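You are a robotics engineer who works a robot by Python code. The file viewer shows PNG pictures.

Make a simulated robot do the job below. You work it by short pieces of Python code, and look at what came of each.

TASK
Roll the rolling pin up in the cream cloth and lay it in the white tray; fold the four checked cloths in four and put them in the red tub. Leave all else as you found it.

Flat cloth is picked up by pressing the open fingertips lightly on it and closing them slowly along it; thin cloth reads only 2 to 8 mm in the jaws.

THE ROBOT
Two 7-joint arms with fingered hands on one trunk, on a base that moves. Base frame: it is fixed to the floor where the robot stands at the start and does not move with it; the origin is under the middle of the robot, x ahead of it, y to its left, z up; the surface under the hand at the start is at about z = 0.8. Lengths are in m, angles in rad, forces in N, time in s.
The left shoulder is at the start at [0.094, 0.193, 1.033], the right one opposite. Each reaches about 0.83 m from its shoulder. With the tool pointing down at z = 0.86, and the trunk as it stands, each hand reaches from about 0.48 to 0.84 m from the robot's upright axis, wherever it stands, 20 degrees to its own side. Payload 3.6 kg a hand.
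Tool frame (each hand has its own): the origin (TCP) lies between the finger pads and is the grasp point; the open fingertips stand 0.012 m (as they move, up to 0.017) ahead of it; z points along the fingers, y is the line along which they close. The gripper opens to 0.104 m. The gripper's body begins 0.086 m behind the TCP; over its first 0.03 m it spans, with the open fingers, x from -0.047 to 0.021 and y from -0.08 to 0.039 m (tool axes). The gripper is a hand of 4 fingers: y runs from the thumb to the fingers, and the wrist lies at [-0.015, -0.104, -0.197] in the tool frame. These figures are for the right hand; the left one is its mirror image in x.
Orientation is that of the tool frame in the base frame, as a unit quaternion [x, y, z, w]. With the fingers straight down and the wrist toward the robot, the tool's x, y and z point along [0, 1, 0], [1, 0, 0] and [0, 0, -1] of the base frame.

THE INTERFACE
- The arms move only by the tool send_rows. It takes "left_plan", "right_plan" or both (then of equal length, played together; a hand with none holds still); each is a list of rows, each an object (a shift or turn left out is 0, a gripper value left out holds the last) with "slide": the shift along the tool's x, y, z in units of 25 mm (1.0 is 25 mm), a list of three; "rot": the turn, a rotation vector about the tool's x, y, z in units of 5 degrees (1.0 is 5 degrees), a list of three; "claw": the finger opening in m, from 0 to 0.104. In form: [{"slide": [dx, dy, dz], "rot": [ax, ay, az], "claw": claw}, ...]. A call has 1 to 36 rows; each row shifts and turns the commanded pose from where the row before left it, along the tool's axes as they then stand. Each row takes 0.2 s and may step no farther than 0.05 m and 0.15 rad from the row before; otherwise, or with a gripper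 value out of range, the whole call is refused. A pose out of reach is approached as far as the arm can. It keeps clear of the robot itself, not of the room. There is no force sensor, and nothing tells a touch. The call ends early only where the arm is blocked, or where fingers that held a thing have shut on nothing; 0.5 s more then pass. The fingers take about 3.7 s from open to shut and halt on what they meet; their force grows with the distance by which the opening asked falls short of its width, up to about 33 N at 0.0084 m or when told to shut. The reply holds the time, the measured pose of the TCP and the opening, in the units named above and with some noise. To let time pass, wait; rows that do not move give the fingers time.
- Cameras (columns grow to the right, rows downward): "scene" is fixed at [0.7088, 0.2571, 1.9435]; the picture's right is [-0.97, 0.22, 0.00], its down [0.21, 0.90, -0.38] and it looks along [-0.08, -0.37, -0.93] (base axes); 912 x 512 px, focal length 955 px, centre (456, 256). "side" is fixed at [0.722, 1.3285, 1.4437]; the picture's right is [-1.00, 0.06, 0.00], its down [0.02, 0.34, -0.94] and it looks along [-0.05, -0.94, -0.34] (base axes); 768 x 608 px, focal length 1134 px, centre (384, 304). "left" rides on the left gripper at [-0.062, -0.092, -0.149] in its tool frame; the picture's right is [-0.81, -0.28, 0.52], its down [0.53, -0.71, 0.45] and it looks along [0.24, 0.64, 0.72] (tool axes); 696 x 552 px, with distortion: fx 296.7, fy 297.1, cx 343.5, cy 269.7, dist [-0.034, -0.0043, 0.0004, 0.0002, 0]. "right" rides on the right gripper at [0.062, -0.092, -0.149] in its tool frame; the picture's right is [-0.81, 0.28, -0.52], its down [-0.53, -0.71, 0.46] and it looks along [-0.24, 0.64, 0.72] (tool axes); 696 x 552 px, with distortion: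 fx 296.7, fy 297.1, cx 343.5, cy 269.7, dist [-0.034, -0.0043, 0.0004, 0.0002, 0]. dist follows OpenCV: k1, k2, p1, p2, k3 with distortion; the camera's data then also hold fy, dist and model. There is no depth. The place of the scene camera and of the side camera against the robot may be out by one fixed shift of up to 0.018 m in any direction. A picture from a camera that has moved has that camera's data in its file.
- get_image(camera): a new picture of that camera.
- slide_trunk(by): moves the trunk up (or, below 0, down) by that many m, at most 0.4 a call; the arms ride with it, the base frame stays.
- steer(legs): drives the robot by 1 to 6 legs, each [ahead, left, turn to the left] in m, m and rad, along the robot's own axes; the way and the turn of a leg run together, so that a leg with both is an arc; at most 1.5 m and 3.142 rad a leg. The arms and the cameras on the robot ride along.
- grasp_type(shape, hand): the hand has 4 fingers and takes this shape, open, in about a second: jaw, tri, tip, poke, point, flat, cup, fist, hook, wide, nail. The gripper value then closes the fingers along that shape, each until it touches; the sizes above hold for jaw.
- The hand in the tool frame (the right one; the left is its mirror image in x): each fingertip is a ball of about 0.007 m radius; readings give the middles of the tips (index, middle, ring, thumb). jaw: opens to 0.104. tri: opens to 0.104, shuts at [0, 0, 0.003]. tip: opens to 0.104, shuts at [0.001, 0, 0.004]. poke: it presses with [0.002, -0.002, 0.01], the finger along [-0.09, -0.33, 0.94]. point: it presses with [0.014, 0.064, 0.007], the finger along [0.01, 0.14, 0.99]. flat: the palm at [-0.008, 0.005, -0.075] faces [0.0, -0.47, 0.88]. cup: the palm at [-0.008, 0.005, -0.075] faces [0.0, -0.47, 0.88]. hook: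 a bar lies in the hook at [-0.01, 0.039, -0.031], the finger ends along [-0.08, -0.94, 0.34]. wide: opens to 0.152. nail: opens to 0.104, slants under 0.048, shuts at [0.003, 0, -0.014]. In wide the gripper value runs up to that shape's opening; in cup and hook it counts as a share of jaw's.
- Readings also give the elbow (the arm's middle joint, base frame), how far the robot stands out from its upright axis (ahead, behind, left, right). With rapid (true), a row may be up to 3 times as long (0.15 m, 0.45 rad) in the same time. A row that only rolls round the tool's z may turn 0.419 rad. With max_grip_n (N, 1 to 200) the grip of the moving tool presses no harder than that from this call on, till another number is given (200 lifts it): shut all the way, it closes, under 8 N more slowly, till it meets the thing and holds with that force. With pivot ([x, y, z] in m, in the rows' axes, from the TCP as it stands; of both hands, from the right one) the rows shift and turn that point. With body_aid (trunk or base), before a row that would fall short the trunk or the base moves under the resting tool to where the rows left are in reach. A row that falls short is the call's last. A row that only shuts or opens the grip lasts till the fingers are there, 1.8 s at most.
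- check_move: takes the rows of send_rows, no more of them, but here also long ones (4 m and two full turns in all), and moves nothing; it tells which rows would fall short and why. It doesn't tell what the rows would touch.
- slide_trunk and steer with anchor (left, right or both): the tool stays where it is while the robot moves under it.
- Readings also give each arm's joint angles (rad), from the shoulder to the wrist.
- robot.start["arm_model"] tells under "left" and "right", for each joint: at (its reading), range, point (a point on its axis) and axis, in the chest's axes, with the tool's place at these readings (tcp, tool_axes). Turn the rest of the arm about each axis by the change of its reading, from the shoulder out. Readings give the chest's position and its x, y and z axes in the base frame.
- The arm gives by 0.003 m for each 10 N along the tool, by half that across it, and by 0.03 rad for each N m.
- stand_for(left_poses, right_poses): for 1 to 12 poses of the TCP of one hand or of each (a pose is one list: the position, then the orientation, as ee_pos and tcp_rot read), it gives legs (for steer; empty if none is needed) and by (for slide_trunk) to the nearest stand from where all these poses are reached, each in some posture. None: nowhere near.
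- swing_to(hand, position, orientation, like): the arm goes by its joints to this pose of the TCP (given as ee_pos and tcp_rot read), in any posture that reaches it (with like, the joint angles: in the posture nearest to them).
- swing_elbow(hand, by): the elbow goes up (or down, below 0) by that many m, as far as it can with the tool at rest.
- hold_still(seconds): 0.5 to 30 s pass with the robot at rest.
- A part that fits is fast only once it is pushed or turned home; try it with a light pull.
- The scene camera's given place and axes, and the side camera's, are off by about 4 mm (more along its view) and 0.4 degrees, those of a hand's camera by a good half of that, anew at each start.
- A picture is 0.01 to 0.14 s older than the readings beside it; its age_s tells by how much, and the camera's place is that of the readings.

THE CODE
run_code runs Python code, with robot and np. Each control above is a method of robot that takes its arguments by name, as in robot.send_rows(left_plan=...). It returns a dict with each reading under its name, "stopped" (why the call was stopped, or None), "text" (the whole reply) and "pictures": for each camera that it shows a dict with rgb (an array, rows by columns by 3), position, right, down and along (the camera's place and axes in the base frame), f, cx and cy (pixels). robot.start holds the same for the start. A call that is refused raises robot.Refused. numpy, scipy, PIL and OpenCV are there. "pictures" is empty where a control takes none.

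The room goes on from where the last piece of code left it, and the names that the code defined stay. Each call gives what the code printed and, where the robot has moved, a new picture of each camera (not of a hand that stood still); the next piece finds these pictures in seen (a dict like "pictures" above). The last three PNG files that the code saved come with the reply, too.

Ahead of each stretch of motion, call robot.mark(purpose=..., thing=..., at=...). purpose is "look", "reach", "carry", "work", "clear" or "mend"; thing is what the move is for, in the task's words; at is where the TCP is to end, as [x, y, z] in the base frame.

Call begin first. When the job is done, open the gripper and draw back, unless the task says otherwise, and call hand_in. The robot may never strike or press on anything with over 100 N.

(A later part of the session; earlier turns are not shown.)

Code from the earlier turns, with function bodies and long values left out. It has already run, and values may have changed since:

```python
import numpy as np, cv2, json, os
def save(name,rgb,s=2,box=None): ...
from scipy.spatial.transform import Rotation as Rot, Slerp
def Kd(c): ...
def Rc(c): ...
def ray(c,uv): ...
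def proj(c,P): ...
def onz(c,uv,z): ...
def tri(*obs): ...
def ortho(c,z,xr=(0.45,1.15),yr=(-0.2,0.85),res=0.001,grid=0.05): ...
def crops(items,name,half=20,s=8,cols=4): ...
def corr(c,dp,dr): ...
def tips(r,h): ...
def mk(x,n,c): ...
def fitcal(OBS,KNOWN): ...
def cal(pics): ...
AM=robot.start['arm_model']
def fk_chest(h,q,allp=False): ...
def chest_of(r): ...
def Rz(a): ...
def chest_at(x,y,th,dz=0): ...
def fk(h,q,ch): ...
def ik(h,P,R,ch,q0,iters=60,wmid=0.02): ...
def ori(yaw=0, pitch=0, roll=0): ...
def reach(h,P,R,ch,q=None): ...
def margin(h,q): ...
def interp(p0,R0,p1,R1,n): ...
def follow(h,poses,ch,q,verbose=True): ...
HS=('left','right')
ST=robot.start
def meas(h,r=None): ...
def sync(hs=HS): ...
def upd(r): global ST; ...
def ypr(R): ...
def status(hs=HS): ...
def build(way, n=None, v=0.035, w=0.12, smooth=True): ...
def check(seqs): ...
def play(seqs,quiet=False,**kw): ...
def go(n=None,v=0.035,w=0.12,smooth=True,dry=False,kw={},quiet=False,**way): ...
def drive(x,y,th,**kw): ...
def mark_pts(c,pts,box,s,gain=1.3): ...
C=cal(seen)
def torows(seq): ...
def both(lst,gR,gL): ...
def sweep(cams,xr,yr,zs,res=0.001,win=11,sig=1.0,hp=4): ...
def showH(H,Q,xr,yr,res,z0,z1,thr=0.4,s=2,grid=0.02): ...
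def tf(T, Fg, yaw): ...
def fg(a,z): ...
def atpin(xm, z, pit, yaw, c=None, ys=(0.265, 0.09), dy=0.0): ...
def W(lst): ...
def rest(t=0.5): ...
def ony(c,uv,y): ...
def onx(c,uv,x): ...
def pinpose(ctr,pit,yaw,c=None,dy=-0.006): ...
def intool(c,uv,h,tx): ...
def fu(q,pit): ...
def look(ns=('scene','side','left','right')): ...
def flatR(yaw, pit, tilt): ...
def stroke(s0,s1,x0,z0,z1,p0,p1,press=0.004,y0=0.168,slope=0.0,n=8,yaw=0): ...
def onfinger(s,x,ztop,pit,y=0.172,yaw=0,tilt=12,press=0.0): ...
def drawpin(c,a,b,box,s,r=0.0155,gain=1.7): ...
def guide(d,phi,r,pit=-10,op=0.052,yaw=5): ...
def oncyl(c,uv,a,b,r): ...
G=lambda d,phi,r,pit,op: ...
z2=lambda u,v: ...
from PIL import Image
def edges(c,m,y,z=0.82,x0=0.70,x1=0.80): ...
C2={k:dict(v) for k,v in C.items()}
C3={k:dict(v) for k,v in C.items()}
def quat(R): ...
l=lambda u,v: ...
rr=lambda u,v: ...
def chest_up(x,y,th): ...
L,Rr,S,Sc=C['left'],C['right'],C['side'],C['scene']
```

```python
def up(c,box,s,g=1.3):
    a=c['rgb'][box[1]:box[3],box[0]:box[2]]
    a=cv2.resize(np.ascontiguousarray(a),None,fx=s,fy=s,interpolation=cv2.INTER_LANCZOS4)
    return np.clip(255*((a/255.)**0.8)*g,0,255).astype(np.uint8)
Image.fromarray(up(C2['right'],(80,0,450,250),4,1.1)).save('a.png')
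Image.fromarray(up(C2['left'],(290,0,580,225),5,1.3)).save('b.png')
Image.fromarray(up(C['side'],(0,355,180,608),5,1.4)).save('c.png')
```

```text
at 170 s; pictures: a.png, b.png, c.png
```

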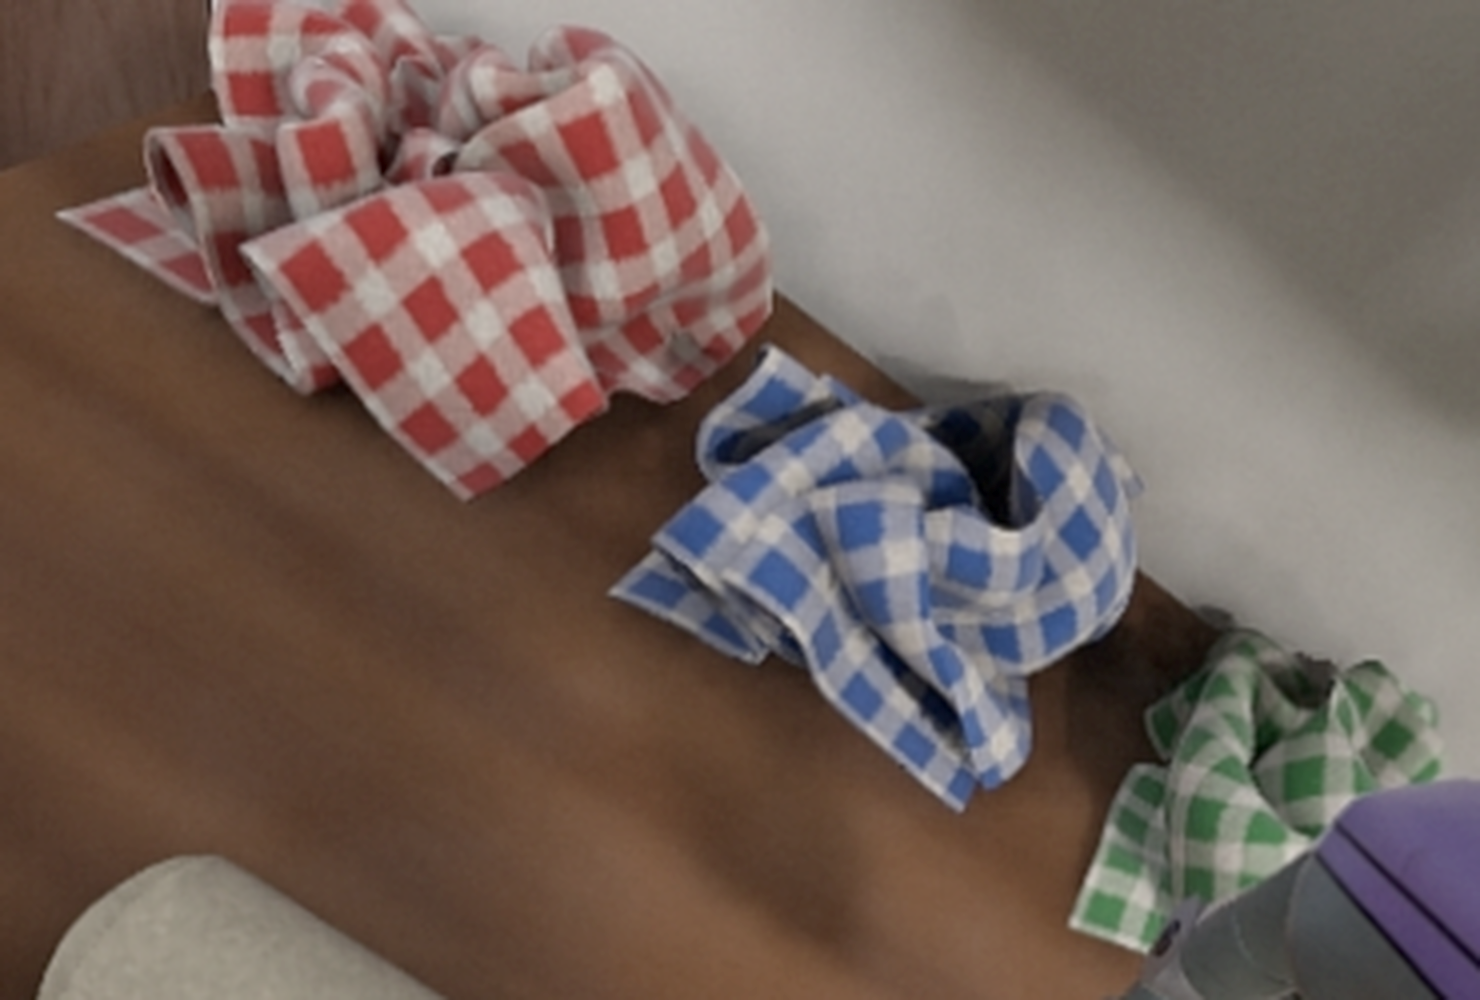

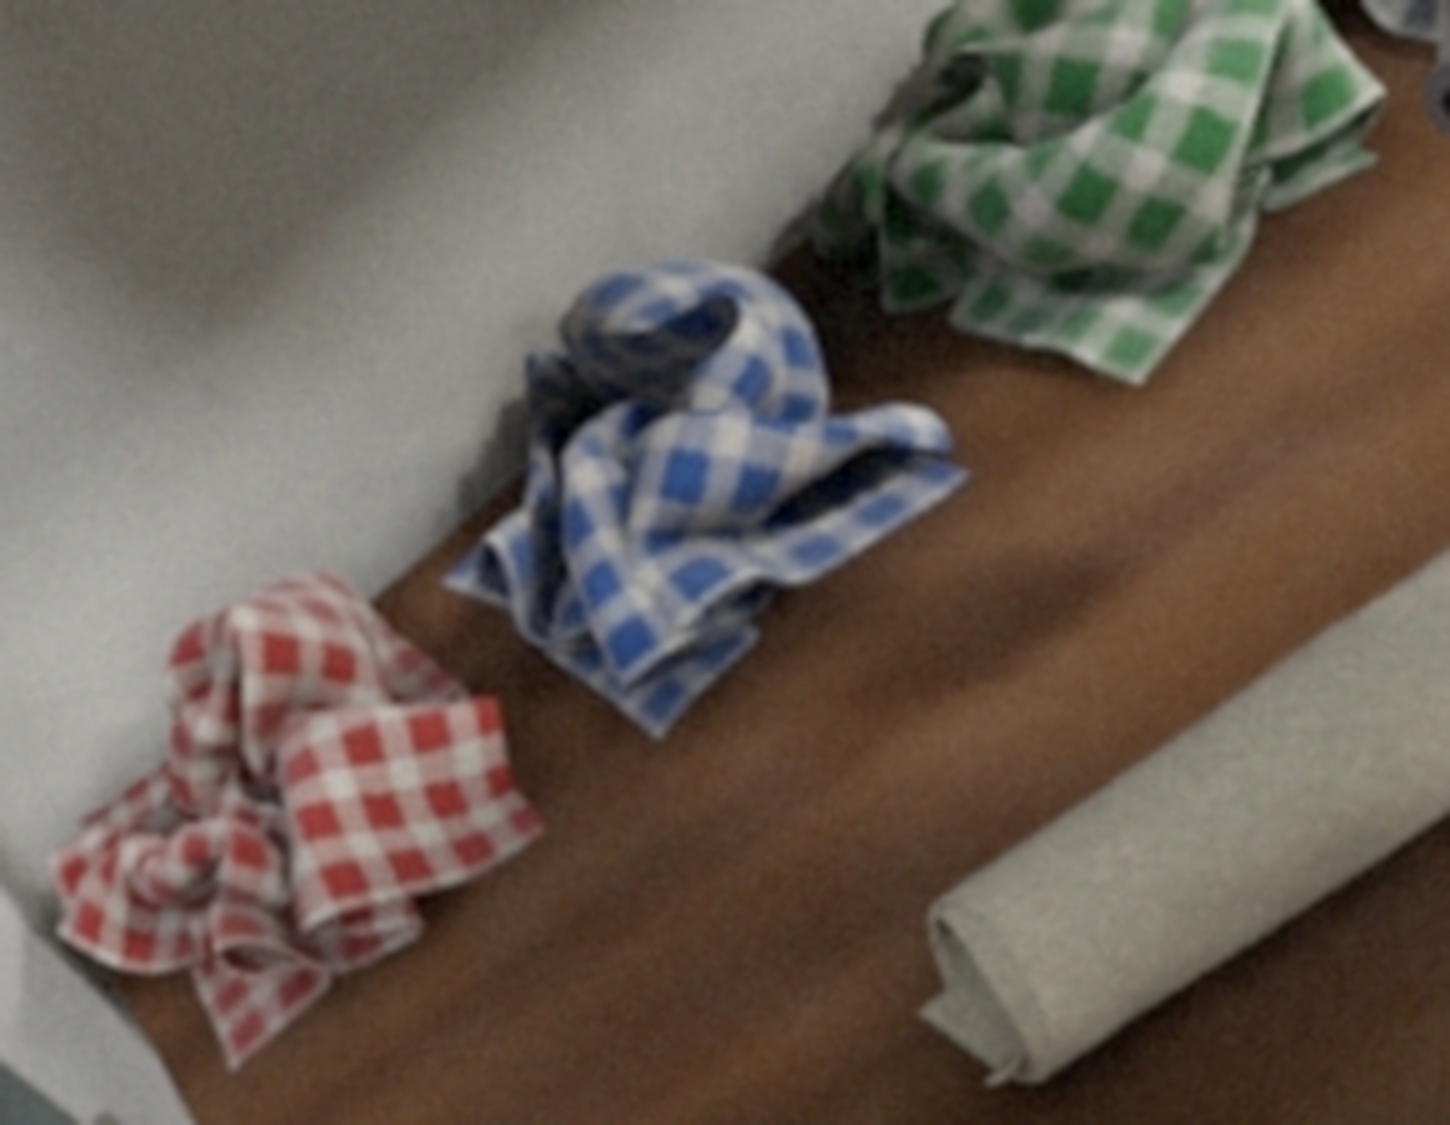

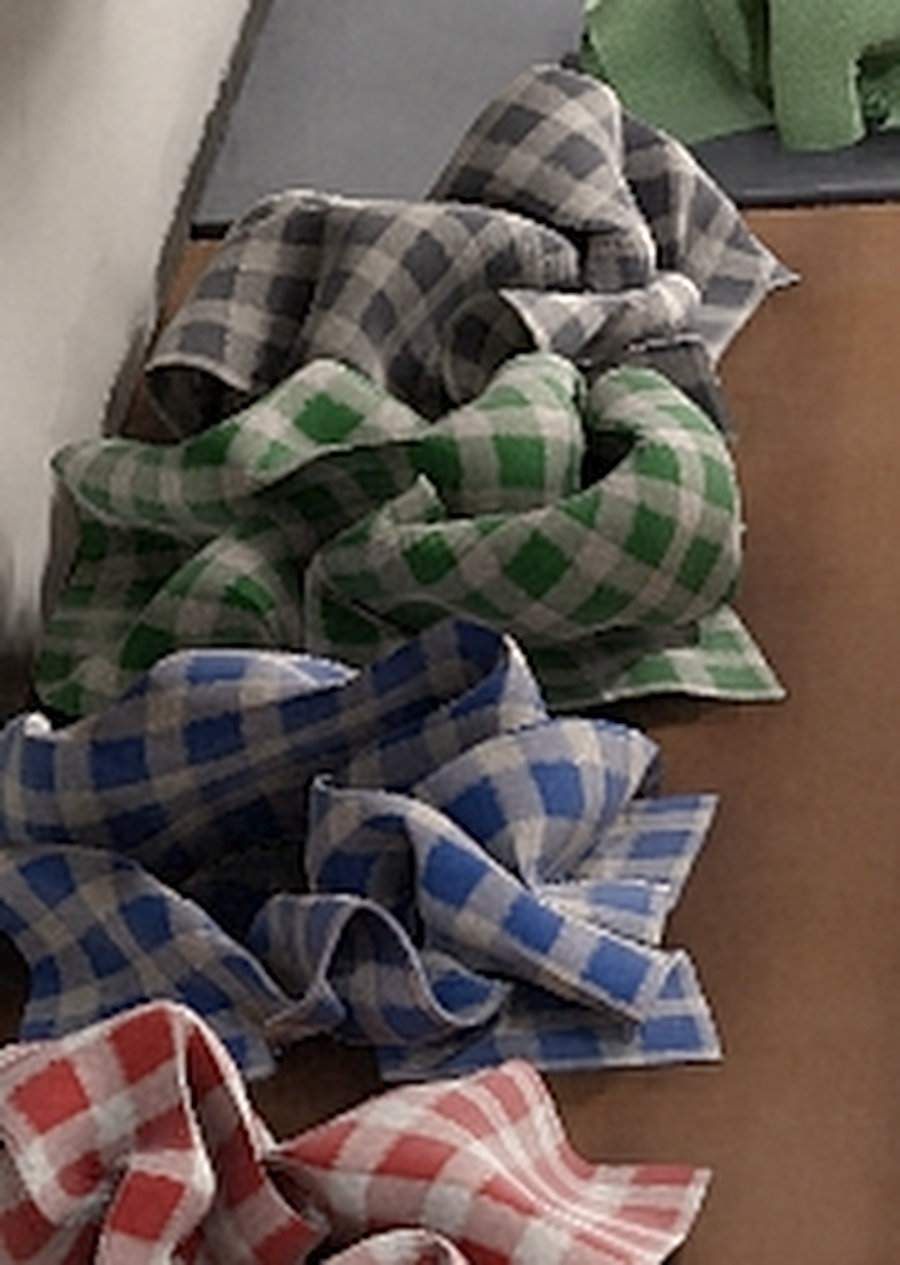

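```python
L,Rr,S=C2['left'],C2['right'],C['side']
rr=lambda u,v:(80+u/4-0.375,v/4-0.375); l=lambda u,v:(290+u/5-0.4,v/5-0.4); s=lambda u,v:(u/5-0.4,355+v/5-0.4)
print('blue FL',tri((Rr,rr(608,596)),(L,l(657,738)),(S,s(722,1058))))
print('blue FR',tri((Rr,rr(963,812)),(L,l(971,472)),(S,s(718,797))))
print('green FL',tri((Rr,rr(1069,925)),(L,l(1143,385)),(S,s(788,697))))
print('red FR',tri((Rr,rr(469,501)),(L,l(545,830)),(S,s(711,1171))))
print('red FL',tri((Rr,rr(54,214)),(L,l(233,1071))))
print('blue pleat',tri((Rr,rr(652,543)),(L,l(622,688)),(S,s(637,1020))))
for h in HS: print(h,np.array(AM[h]['range']).round(2).tolist())
Rx=lambda a:Rot.from_rotvec([a,0,0]).as_matrix()
SG={'left':1,'right':-1}
def oriH(h,yin,pitch,lean=0,yaw0=4):
    # yin: inward yaw, lean: top of the hand leans outward
    return Rz(np.radians(yaw0-SG[h]*yin))@Rx(-SG[h]*np.radians(lean))@ori(0,pitch)
def thumbat(T,R,w): 
    return np.array(T,float)-R@np.array([0,-(w/2+0.008),0.003])
qL=np.array([2.62,1.03,-1.76,2.03,1.3,-1.25,1.]);qR=np.array([2.42,0.5,-1.94,1.59,-2.04,1.04,-1.84]);qRf=qR+[0,0,0,0,np.pi,-2*qR[5],np.pi]
for base in [(0.10,0.24,0.06),(0.14,0.24,0.06)]:
  ch=chest_at(*base,0)
  for h,q,T,Te in [('left',qL,(0.903,0.317,0.808),(0.6,0.35,0.808)),('right',qR,(0.916,0.226,0.808),(0.62,0.09,0.808)),('right',qRf,(0.916,0.226,0.808),(0.62,0.09,0.808))]:
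    R=oriH(h,10,33,15);R2=oriH(h,5,5,0)
    follow(h,[(thumbat(T,R,0.104),R),(thumbat(Te,R2,0.06),R2)],ch,q)
```

```text
blue FL (array([0.8957, 0.3225, 0.8016]), array([0.0015, 0.0011, 0.0006]))
blue FR (array([0.912 , 0.2152, 0.8011]), array([0.0007, 0.0008, 0.0002]))
green FL (array([0.9017, 0.1717, 0.8008]), array([0.0004, 0.0002, 0.0005]))
red FR (array([0.8924, 0.3619, 0.8012]), array([0.0008, 0.0004, 0.0004]))
red FL (array([0.8849, 0.4745, 0.8019]), array([0.0003, 0.0003]))
blue pleat (array([0.9121, 0.3223, 0.8108]), array([0.0015, 0.0008, 0.0009]))
left [[-1.15, 2.97], [-0.4, 2.57], [-2.57, 2.57], [0.03, 2.51], [-2.86, 2.86], [-2.01, 2.01], [-3.0, 3.0]]
right [[-1.15, 2.97], [-0.4, 2.57], [-2.57, 2.57], [0.03, 2.51], [-2.86, 2.86], [-2.01, 2.01], [-3.0, 3.0]]
  left [0.952 0.321 0.842] err=0.000 worst=0.000 q=[ 1.99  0.15 -1.37  0.64  0.65 -0.34  0.98] min margin 0.55@2 elbow=[0.49 0.47 0.97]
  left [0.638 0.349 0.814] err=0.000 worst=0.000 q=[ 1.93  0.72 -1.37  2.13  0.71 -1.49  1.29] min margin 0.38@4 elbow=[0.42 0.64 0.97]
  right [0.965 0.229 0.842] err=0.000 worst=0.000 q=[ 2.13  0.17 -1.87  0.56 -2.04  0.15 -2.14] min margin 0.52@4 elbow=[0.52 0.05 1.  ]
  right [0.657 0.096 0.814] err=0.000 worst=0.000 q=[ 2.15  1.05 -1.62  2.16 -2.31  1.16 -1.96] min margin 0.35@4 elbow=[ 0.4  -0.19  1.02]
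  right [0.965 0.229 0.842] err=0.000 worst=0.000 q=[ 2.02  0.18 -1.47  0.56  1.01 -0.24  0.71] min margin 0.52@4 elbow=[0.52 0.04 0.98]
  right [0.657 0.096 0.814] err=0.000 worst=0.000 q=[ 1.9   1.04 -1.33  2.16  0.8  -1.26  1.09] min margin 0.35@4 elbow=[ 0.4  -0.19  0.99]
  left [0.952 0.321 0.842] err=0.000 worst=0.000 q=[ 1.92  0.33 -1.33  1.05  0.39 -0.53  1.23] min margin 0.73@2 elbow=[0.51 0.53 0.95]
  left [0.638 0.349 0.814] err=0.000 worst=0.000 q=[ 1.95  0.77 -1.41  2.29  0.7  -1.55  1.39] min margin 0.23@4 elbow=[0.45 0.65 0.98]
  right [0.965 0.229 0.842] err=0.001 worst=0.001 q=[ 1.94  0.37 -1.36  1.   -2.64  0.44 -2.  ] min margin 0.23@5 elbow=[ 0.54 -0.02  0.96]
  right [0.657 0.096 0.814] err=0.000 worst=0.000 q=[ 2.09  1.11 -1.56  2.32 -2.36  1.24 -1.9 ] min margin 0.20@4 elbow=[ 0.43 -0.2   1.01]
  right [0.965 0.229 0.842] err=0.000 worst=0.000 q=[ 1.95  0.37 -1.38  1.01  0.5  -0.44  1.17] min margin 0.78@2 elbow=[ 0.54 -0.02  0.96]
  right [0.657 0.096 0.814] err=0.000 worst=0.000 q=[ 1.88  1.1  -1.33  2.32  0.77 -1.31  1.17] min margin 0.20@4 elbow=[ 0.42 -0.2   0.99]
at 170 s; pictures: none, as the robot has not moved
```

```python
robot.mark(purpose='reach',thing='blue checked cloth',at=[0.95,0.27,0.85])
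go(right=[((0.885,0.10,1.235),oriH('right',5,12,5),0.104)],left=[((0.85,0.42,1.245),oriH('left',5,12,5),0.104)],n=[4],kw=dict(max_grip_n=200))
drive(0.115,0.25,0.06)
for h in HS: print(tips(ST,h).round(3))
```

```text
rows 4
t=171.5 stopped=None base=[0.281, 0.228, 0.069]
  right [0.8843 0.1007 1.2352] ypr [ 8.1 12.1  5.2] meas-cmd mm [-0.7  0.7  0.2] deg [ 0.1 -0.1  0.2] w 0.0968 q [ 2.02  0.83 -1.6   1.66 -1.96  1.05 -2.24] elb [0.549, -0.158, 1.357]
  left [0.849  0.4192 1.2461] ypr [-0.2 11.8 -4.8] meas-cmd mm [-1.  -0.8  1.1] deg [ 0.3  0.2 -0.2] w 0.099 q [ 1.66  0.75 -1.05  1.72  0.99 -1.38  0.81] elb [0.52, 0.632, 1.289]
t=173.9 stopped=None base=[0.117, 0.2505, 0.055]
  left [0.6872 0.438  1.2453] ypr [-0.5 12.  -4.9] meas-cmd mm [0. 0. 0.] deg [0. 0. 0.] w 0.099 q [ 1.66  0.75 -1.05  1.72  0.98 -1.38  0.82] elb [0.358, 0.653, 1.288]
  right [0.72   0.1195 1.234 ] ypr [ 7.7 12.   5.2] meas-cmd mm [0. 0. 0.] deg [0. 0. 0.] w 0.0968 q [ 2.02  0.83 -1.6   1.66 -1.96  1.05 -2.24] elb [0.383, -0.137, 1.356]
[[0.745 0.431 1.255]
 [0.746 0.448 1.253]
 [0.747 0.466 1.255]
 [0.629 0.438 1.231]]
[[0.776 0.134 1.243]
 [0.78  0.118 1.241]
 [0.782 0.1   1.244]
 [0.664 0.112 1.22 ]]
at 174 s; pictures: scene, right, left, side
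```

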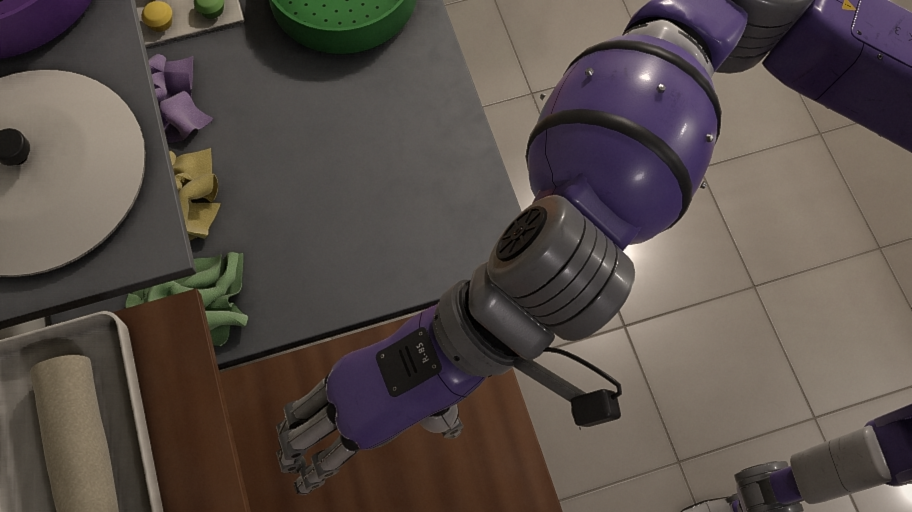

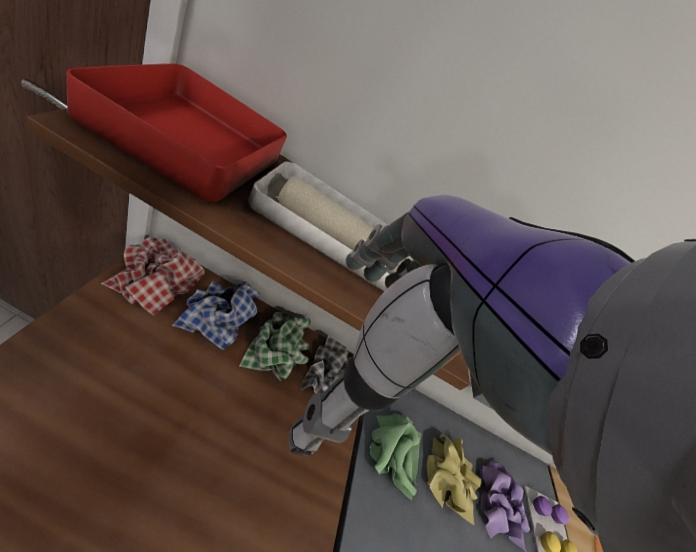

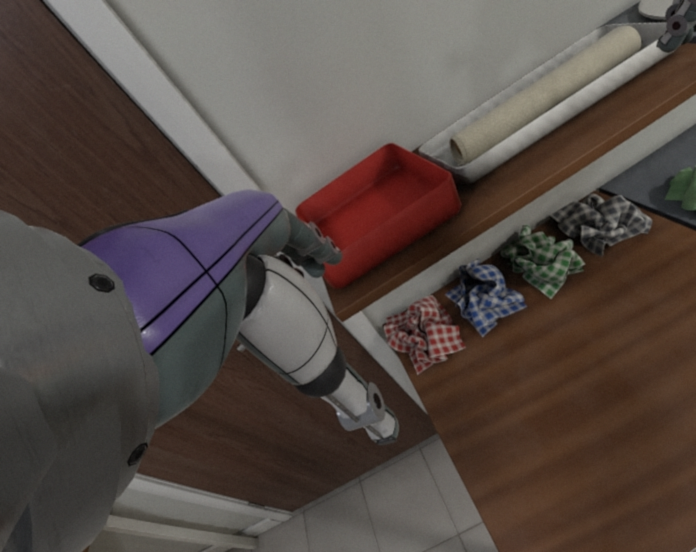

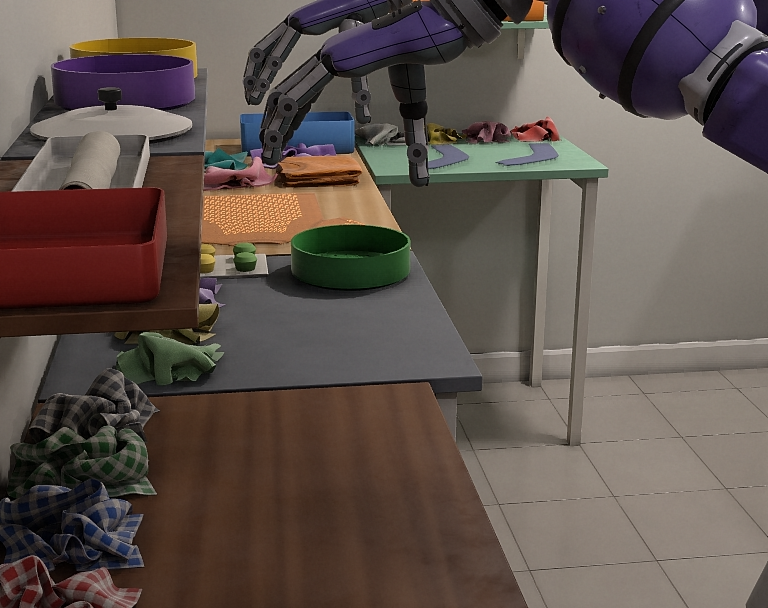

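```python
r=upd(robot.slide_trunk(by=-0.26)); sync(); status(); print(r['left_fingertips'],r['right_fingertips'])
look(); C5={k:dict(v) for k,v in C.items()}
def thumbat(T,R,w=0.104): 
    return np.array(T,float)-R@np.array([0,-(w/2+0.008),0.0025])
TL=np.array([0.9045,0.3135,0.808]);TR=np.array([0.9195,0.2255,0.808])
RL=oriH('left',10,33,17);RR=oriH('right',10,33,17)
s=go(left=[(thumbat(TL+[-0.10,0.03,0.07],RL),oriH('left',8,28,13),0.104),(thumbat(TL+[-0.012,0,0.025],RL),RL,0.104)],
     right=[(thumbat(TR+[-0.10,-0.03,0.07],RR),oriH('right',8,28,13),0.104),(thumbat(TR+[-0.012,0,0.025],RR),RR,0.104)],dry=True)
for h in HS:
    p,R,_=s[h][-1]; print(h,'cam',p+R@np.array([-SG[h]*0.062,-0.092,-0.149]))
Image.fromarray(np.hstack([ortho(C[n],0.802,(0.85,1.06),(0.17,0.37),0.0003,0.02) for n in ['left','right']])).save('a.png')
```

```text
t=179.9 stopped=None base=[0.1167, 0.2505, 0.055]
  left [0.6863 0.4382 0.9876] ypr [-0.5 12.3 -5.2] meas-cmd mm [0. 0. 0.] deg [0. 0. 0.] w 0.099 q [ 1.77  0.64 -0.54  2.04  0.82 -1.78  0.76] elb [0.434, 0.638, 0.946]
  right [0.719  0.1193 0.9765] ypr [ 7.7 12.3  5. ] meas-cmd mm [0. 0. 0.] deg [0. 0. 0.] w 0.0968 q [ 2.08  0.92 -1.03  1.99 -2.11  1.42 -2.22] elb [0.445, -0.155, 1.02]
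[[-0.0059, 0.0585, 0.0035], [0.0112, 0.059, 0.0039], [0.0285, 0.0604, 0.0005], [-0.0005, -0.0604, 0.002]] [[0.0063, 0.0577, 0.0032], [-0.01, 0.0592, 0.0044], [-0.0277, 0.06, 0.0002], [-0.0003, -0.0586, 0.0016]]
rows 9 every row is in reach
left fingertips at the last pose, as now bent (base frame): [[0.992, 0.317, 0.891], [0.995, 0.333, 0.886], [0.995, 0.35, 0.885], [0.891, 0.315, 0.829]]
right fingertips at the last pose, as now bent (base frame): [[1.006, 0.238, 0.893], [1.011, 0.223, 0.887], [1.014, 0.205, 0.886], [0.907, 0.226, 0.831]]
left cam [0.7809 0.2978 0.956 ]
right cam [0.7948 0.2255 0.956 ]
at 183 s; pictures: scene, right, left, side, a.png
```

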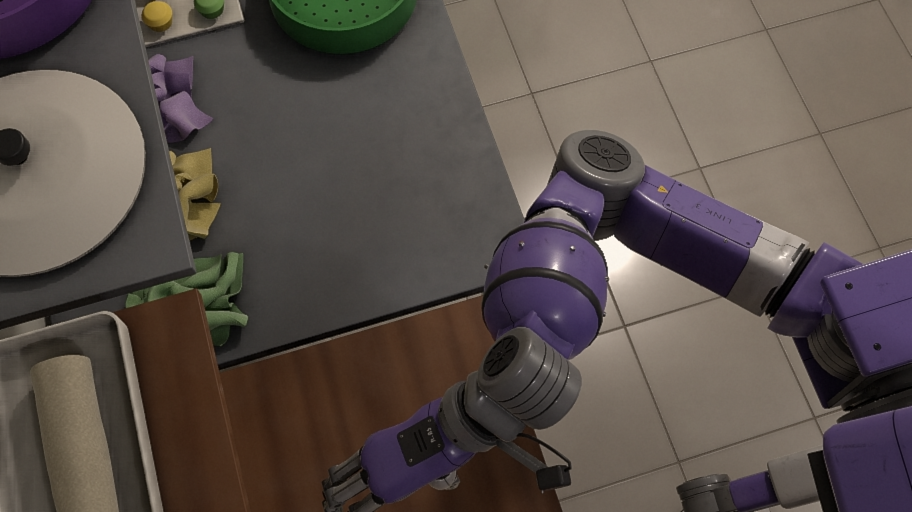

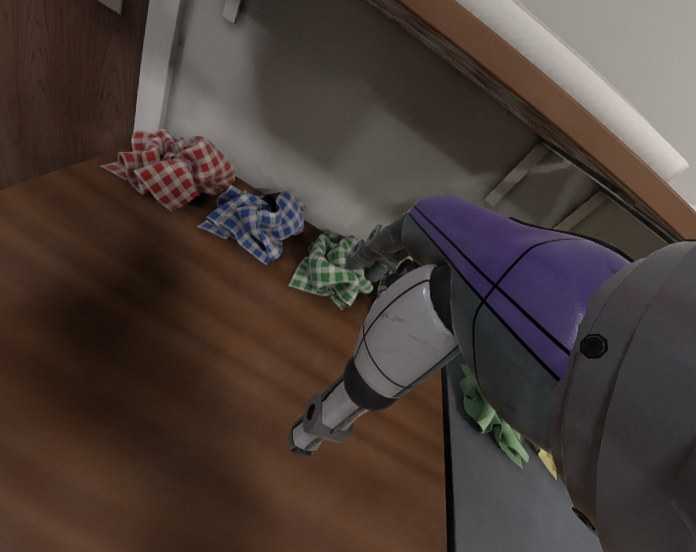

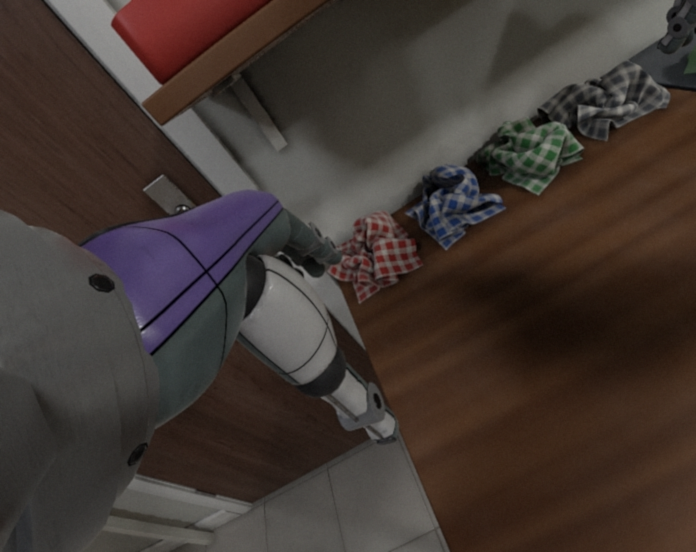

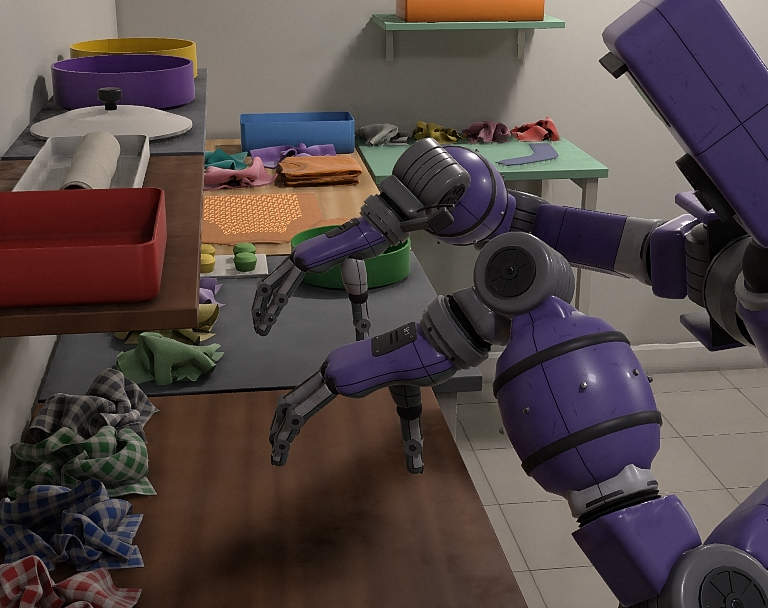

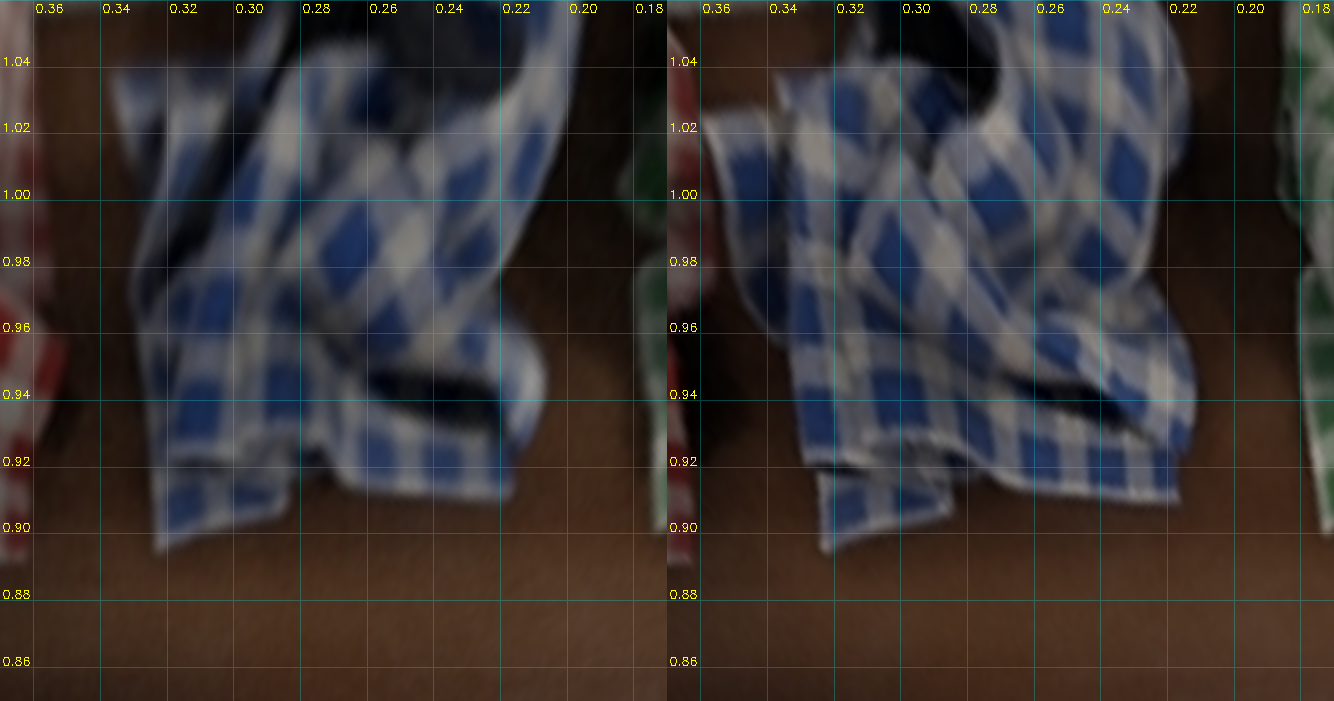

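```python
TL=np.array([0.9055,0.3115,0.808]);TR=np.array([0.919,0.228,0.808])
robot.mark(purpose='reach',thing='blue checked cloth',at=list(map(float,thumbat(TL,RL))))
go(left=[(thumbat(TL+[-0.10,0.03,0.07],RL),oriH('left',8,28,13),0.104),(thumbat(TL+[-0.008,0,0.022],RL),RL,0.104)],
     right=[(thumbat(TR+[-0.10,-0.03,0.07],RR),oriH('right',8,28,13),0.104),(thumbat(TR+[-0.008,0,0.022],RR),RR,0.104)],n=[6,5])
for h in HS: print(tips(ST,h).round(4))
look()
Image.fromarray(np.hstack([mark_pts(C[n],[TL*[1,1,0]+[0,0,0.802],TR*[1,1,0]+[0,0,0.802]],(0,0,696,552),1) for n in ['left','right']])).save('a.png')
Image.fromarray(up(C['side'],(0,380,300,608),4,1.3)).save('b.png')
```

```text
rows 11
t=186.6 stopped=None base=[0.1167, 0.2505, 0.055]
  left [0.9464 0.3169 0.859 ] ypr [  4.6  31.1 -19.5] meas-cmd mm [-0.9  0.4 -4.3] deg [0.5 0.3 0.2] w 0.099 q [ 1.75  0.11 -0.72  0.89  0.35 -0.61  0.67] elb [0.489, 0.48, 0.916]
  right [0.9602 0.2315 0.8609] ypr [ 3.1 31.  20.2] meas-cmd mm [-0.8  1.5 -2.4] deg [ 0.1  0.4 -0. ] w 0.0968 q [ 1.91  0.3  -1.15  0.85 -2.42  0.44 -2.37] elb [0.522, 0.014, 0.957]
[[0.9975 0.3143 0.8881]
 [0.9998 0.3305 0.8832]
 [1.0009 0.3481 0.8817]
 [0.8958 0.3117 0.8263]]
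[[1.0096 0.2412 0.8899]
 [1.0152 0.2266 0.8849]
 [1.018  0.2087 0.8834]
 [0.9108 0.2291 0.8294]]
at 189 s; pictures: scene, right, left, side, a.png, b.png
```

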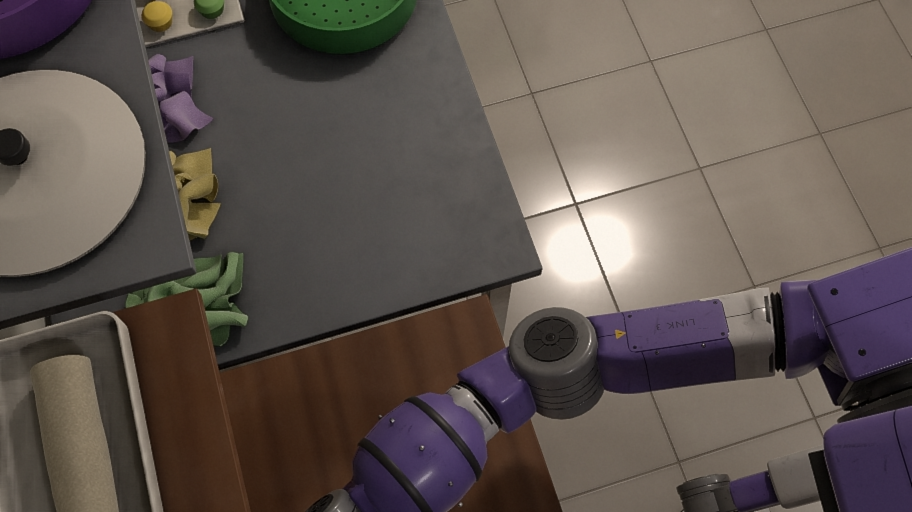

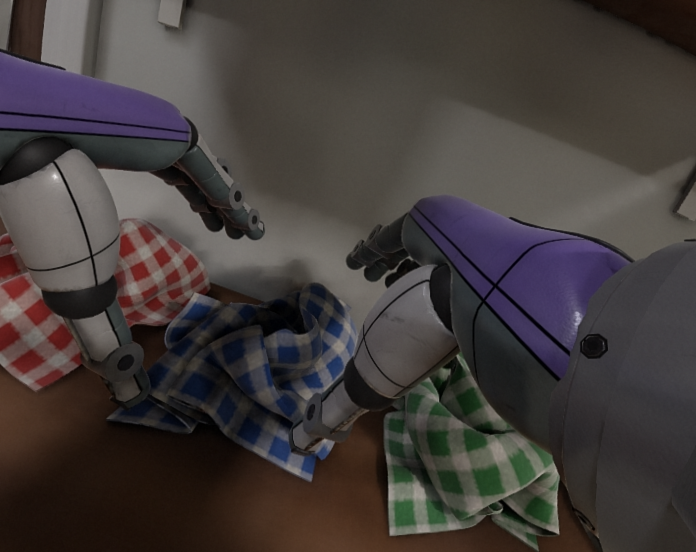

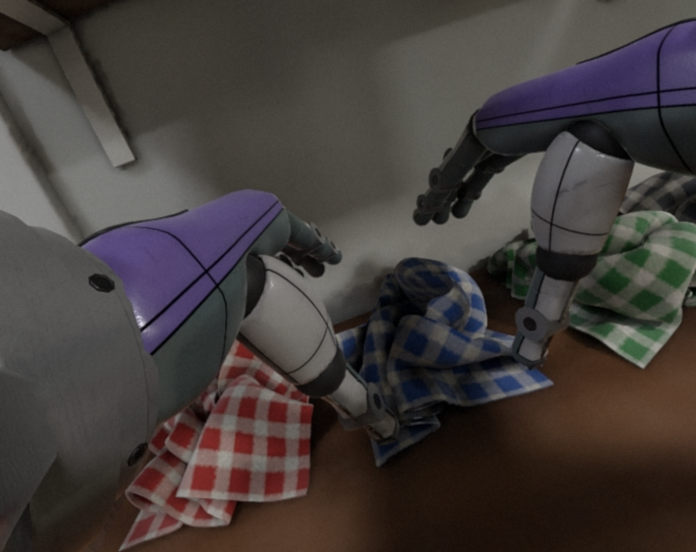

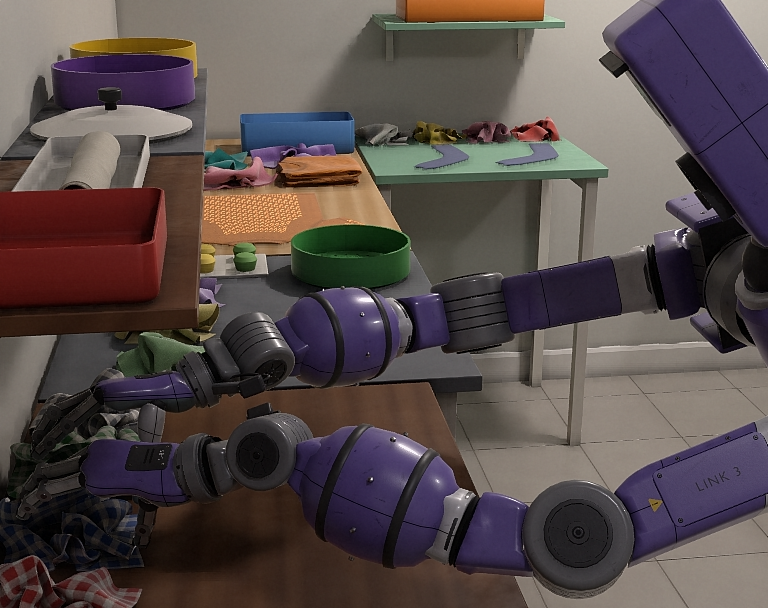

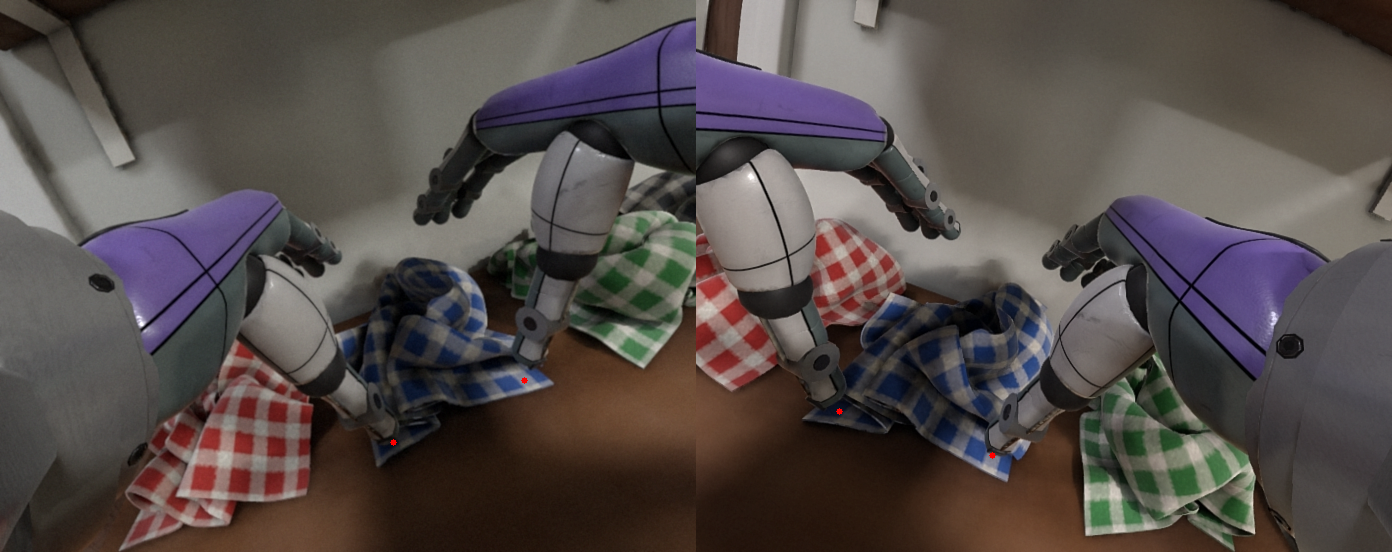

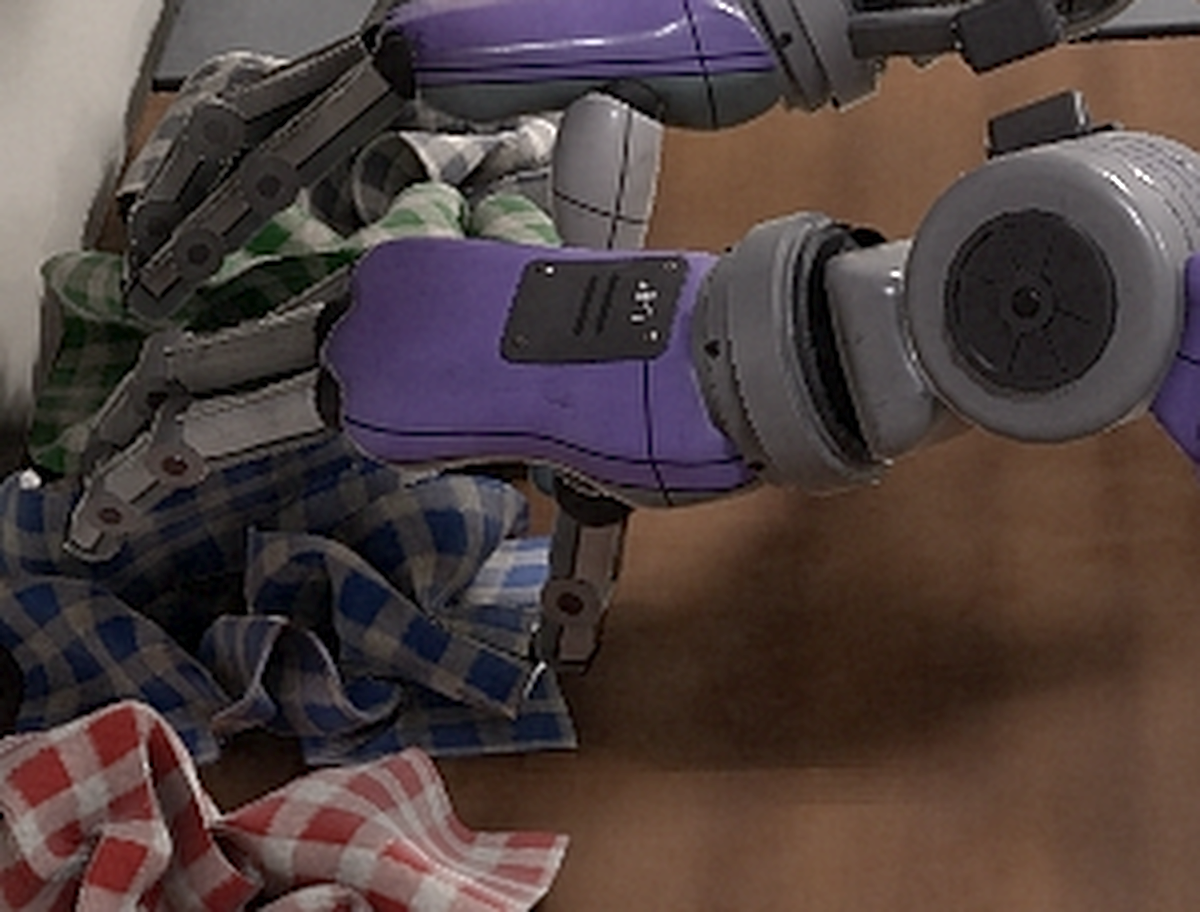

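```python
rest(0.5); status()
TOFF={h:np.array(ST[h+'_fingertips'][3]) for h in HS}; print(TOFF)
def thp(h,T,R): return np.array(T,float)-R@TOFF[h]
go(left=[(thp('left',TL+[-0.003,0,0.007],RL),RL),(thp('left',TL+[0,0,-0.0012],RL),RL)],right=[(thp('right',TR+[-0.003,0,0.007],RR),RR),(thp('right',TR+[0,0,-0.0012],RR),RR)],n=[2,3])
rest(0.5); status()
for h in HS: print(tips(ST,h)[3].round(4),ST[h+'_fingertips'][3])
look()
Image.fromarray(np.hstack([up(C['left'],(300,280,600,500),3,1.4),up(C['right'],(80,300,380,520),3,1.4)])).save('a.png')
Image.fromarray(up(C['side'],(60,470,220,600),6,1.4)).save('b.png')
```

```text
t=191.9 stopped=None base=[0.1168, 0.2505, 0.055]
  left [0.9463 0.3169 0.8595] ypr [  4.7  31.2 -19.6] meas-cmd mm [-1.   0.4 -3.8] deg [0.4 0.2 0.2] w 0.099 q [ 1.75  0.11 -0.72  0.9   0.35 -0.61  0.68] elb [0.489, 0.48, 0.916]
  right [0.9601 0.2311 0.8608] ypr [ 3.1 31.  20.2] meas-cmd mm [-0.9  1.1 -2.5] deg [ 0.1  0.4 -0. ] w 0.0968 q [ 1.91  0.3  -1.15  0.86 -2.43  0.44 -2.37] elb [0.522, 0.014, 0.957]
{'left': array([-0.0005, -0.0604,  0.002 ]), 'right': array([-0.0003, -0.0586,  0.0016])}
rows 5
t=193.8 stopped=None base=[0.1167, 0.2506, 0.055]
  left [0.9528 0.317  0.8424] ypr [  4.3  30.8 -19.5] meas-cmd mm [-3.1  0.2  2.7] deg [ 0.4  0.6 -0.2] w 0.0979 q [ 1.76  0.08 -0.73  0.78  0.39 -0.53  0.63] elb [0.491, 0.471, 0.92]
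  right [0.9649 0.2316 0.841 ] ypr [ 3.3 30.7 20.2] meas-cmd mm [-3.2  1.1  2.3] deg [0.1 0.7 0.1] w 0.0968 q [ 1.91  0.26 -1.18  0.75 -2.35  0.36 -2.43] elb [0.523, 0.027, 0.954]
t=194.6 stopped=None base=[0.1167, 0.2505, 0.055]
  left [0.953  0.3168 0.8419] ypr [  4.3  30.8 -19.5] meas-cmd mm [-2.9 -0.   2.2] deg [ 0.4  0.6 -0.2] w 0.0964 q [ 1.76  0.08 -0.73  0.78  0.39 -0.53  0.63] elb [0.492, 0.47, 0.92]
  right [0.965  0.2318 0.841 ] ypr [ 3.3 30.7 20.2] meas-cmd mm [-3.1  1.3  2.3] deg [0.1 0.7 0.1] w 0.0942 q [ 1.91  0.26 -1.18  0.75 -2.35  0.37 -2.43] elb [0.523, 0.027, 0.954]
[0.9026 0.311  0.8113] [-0.0018, -0.0592, 0.0009]
[0.9133 0.2301 0.8095] [0.0009, -0.0605, 0.001]
at 197 s; pictures: scene, right, left, side, a.png, b.png
```

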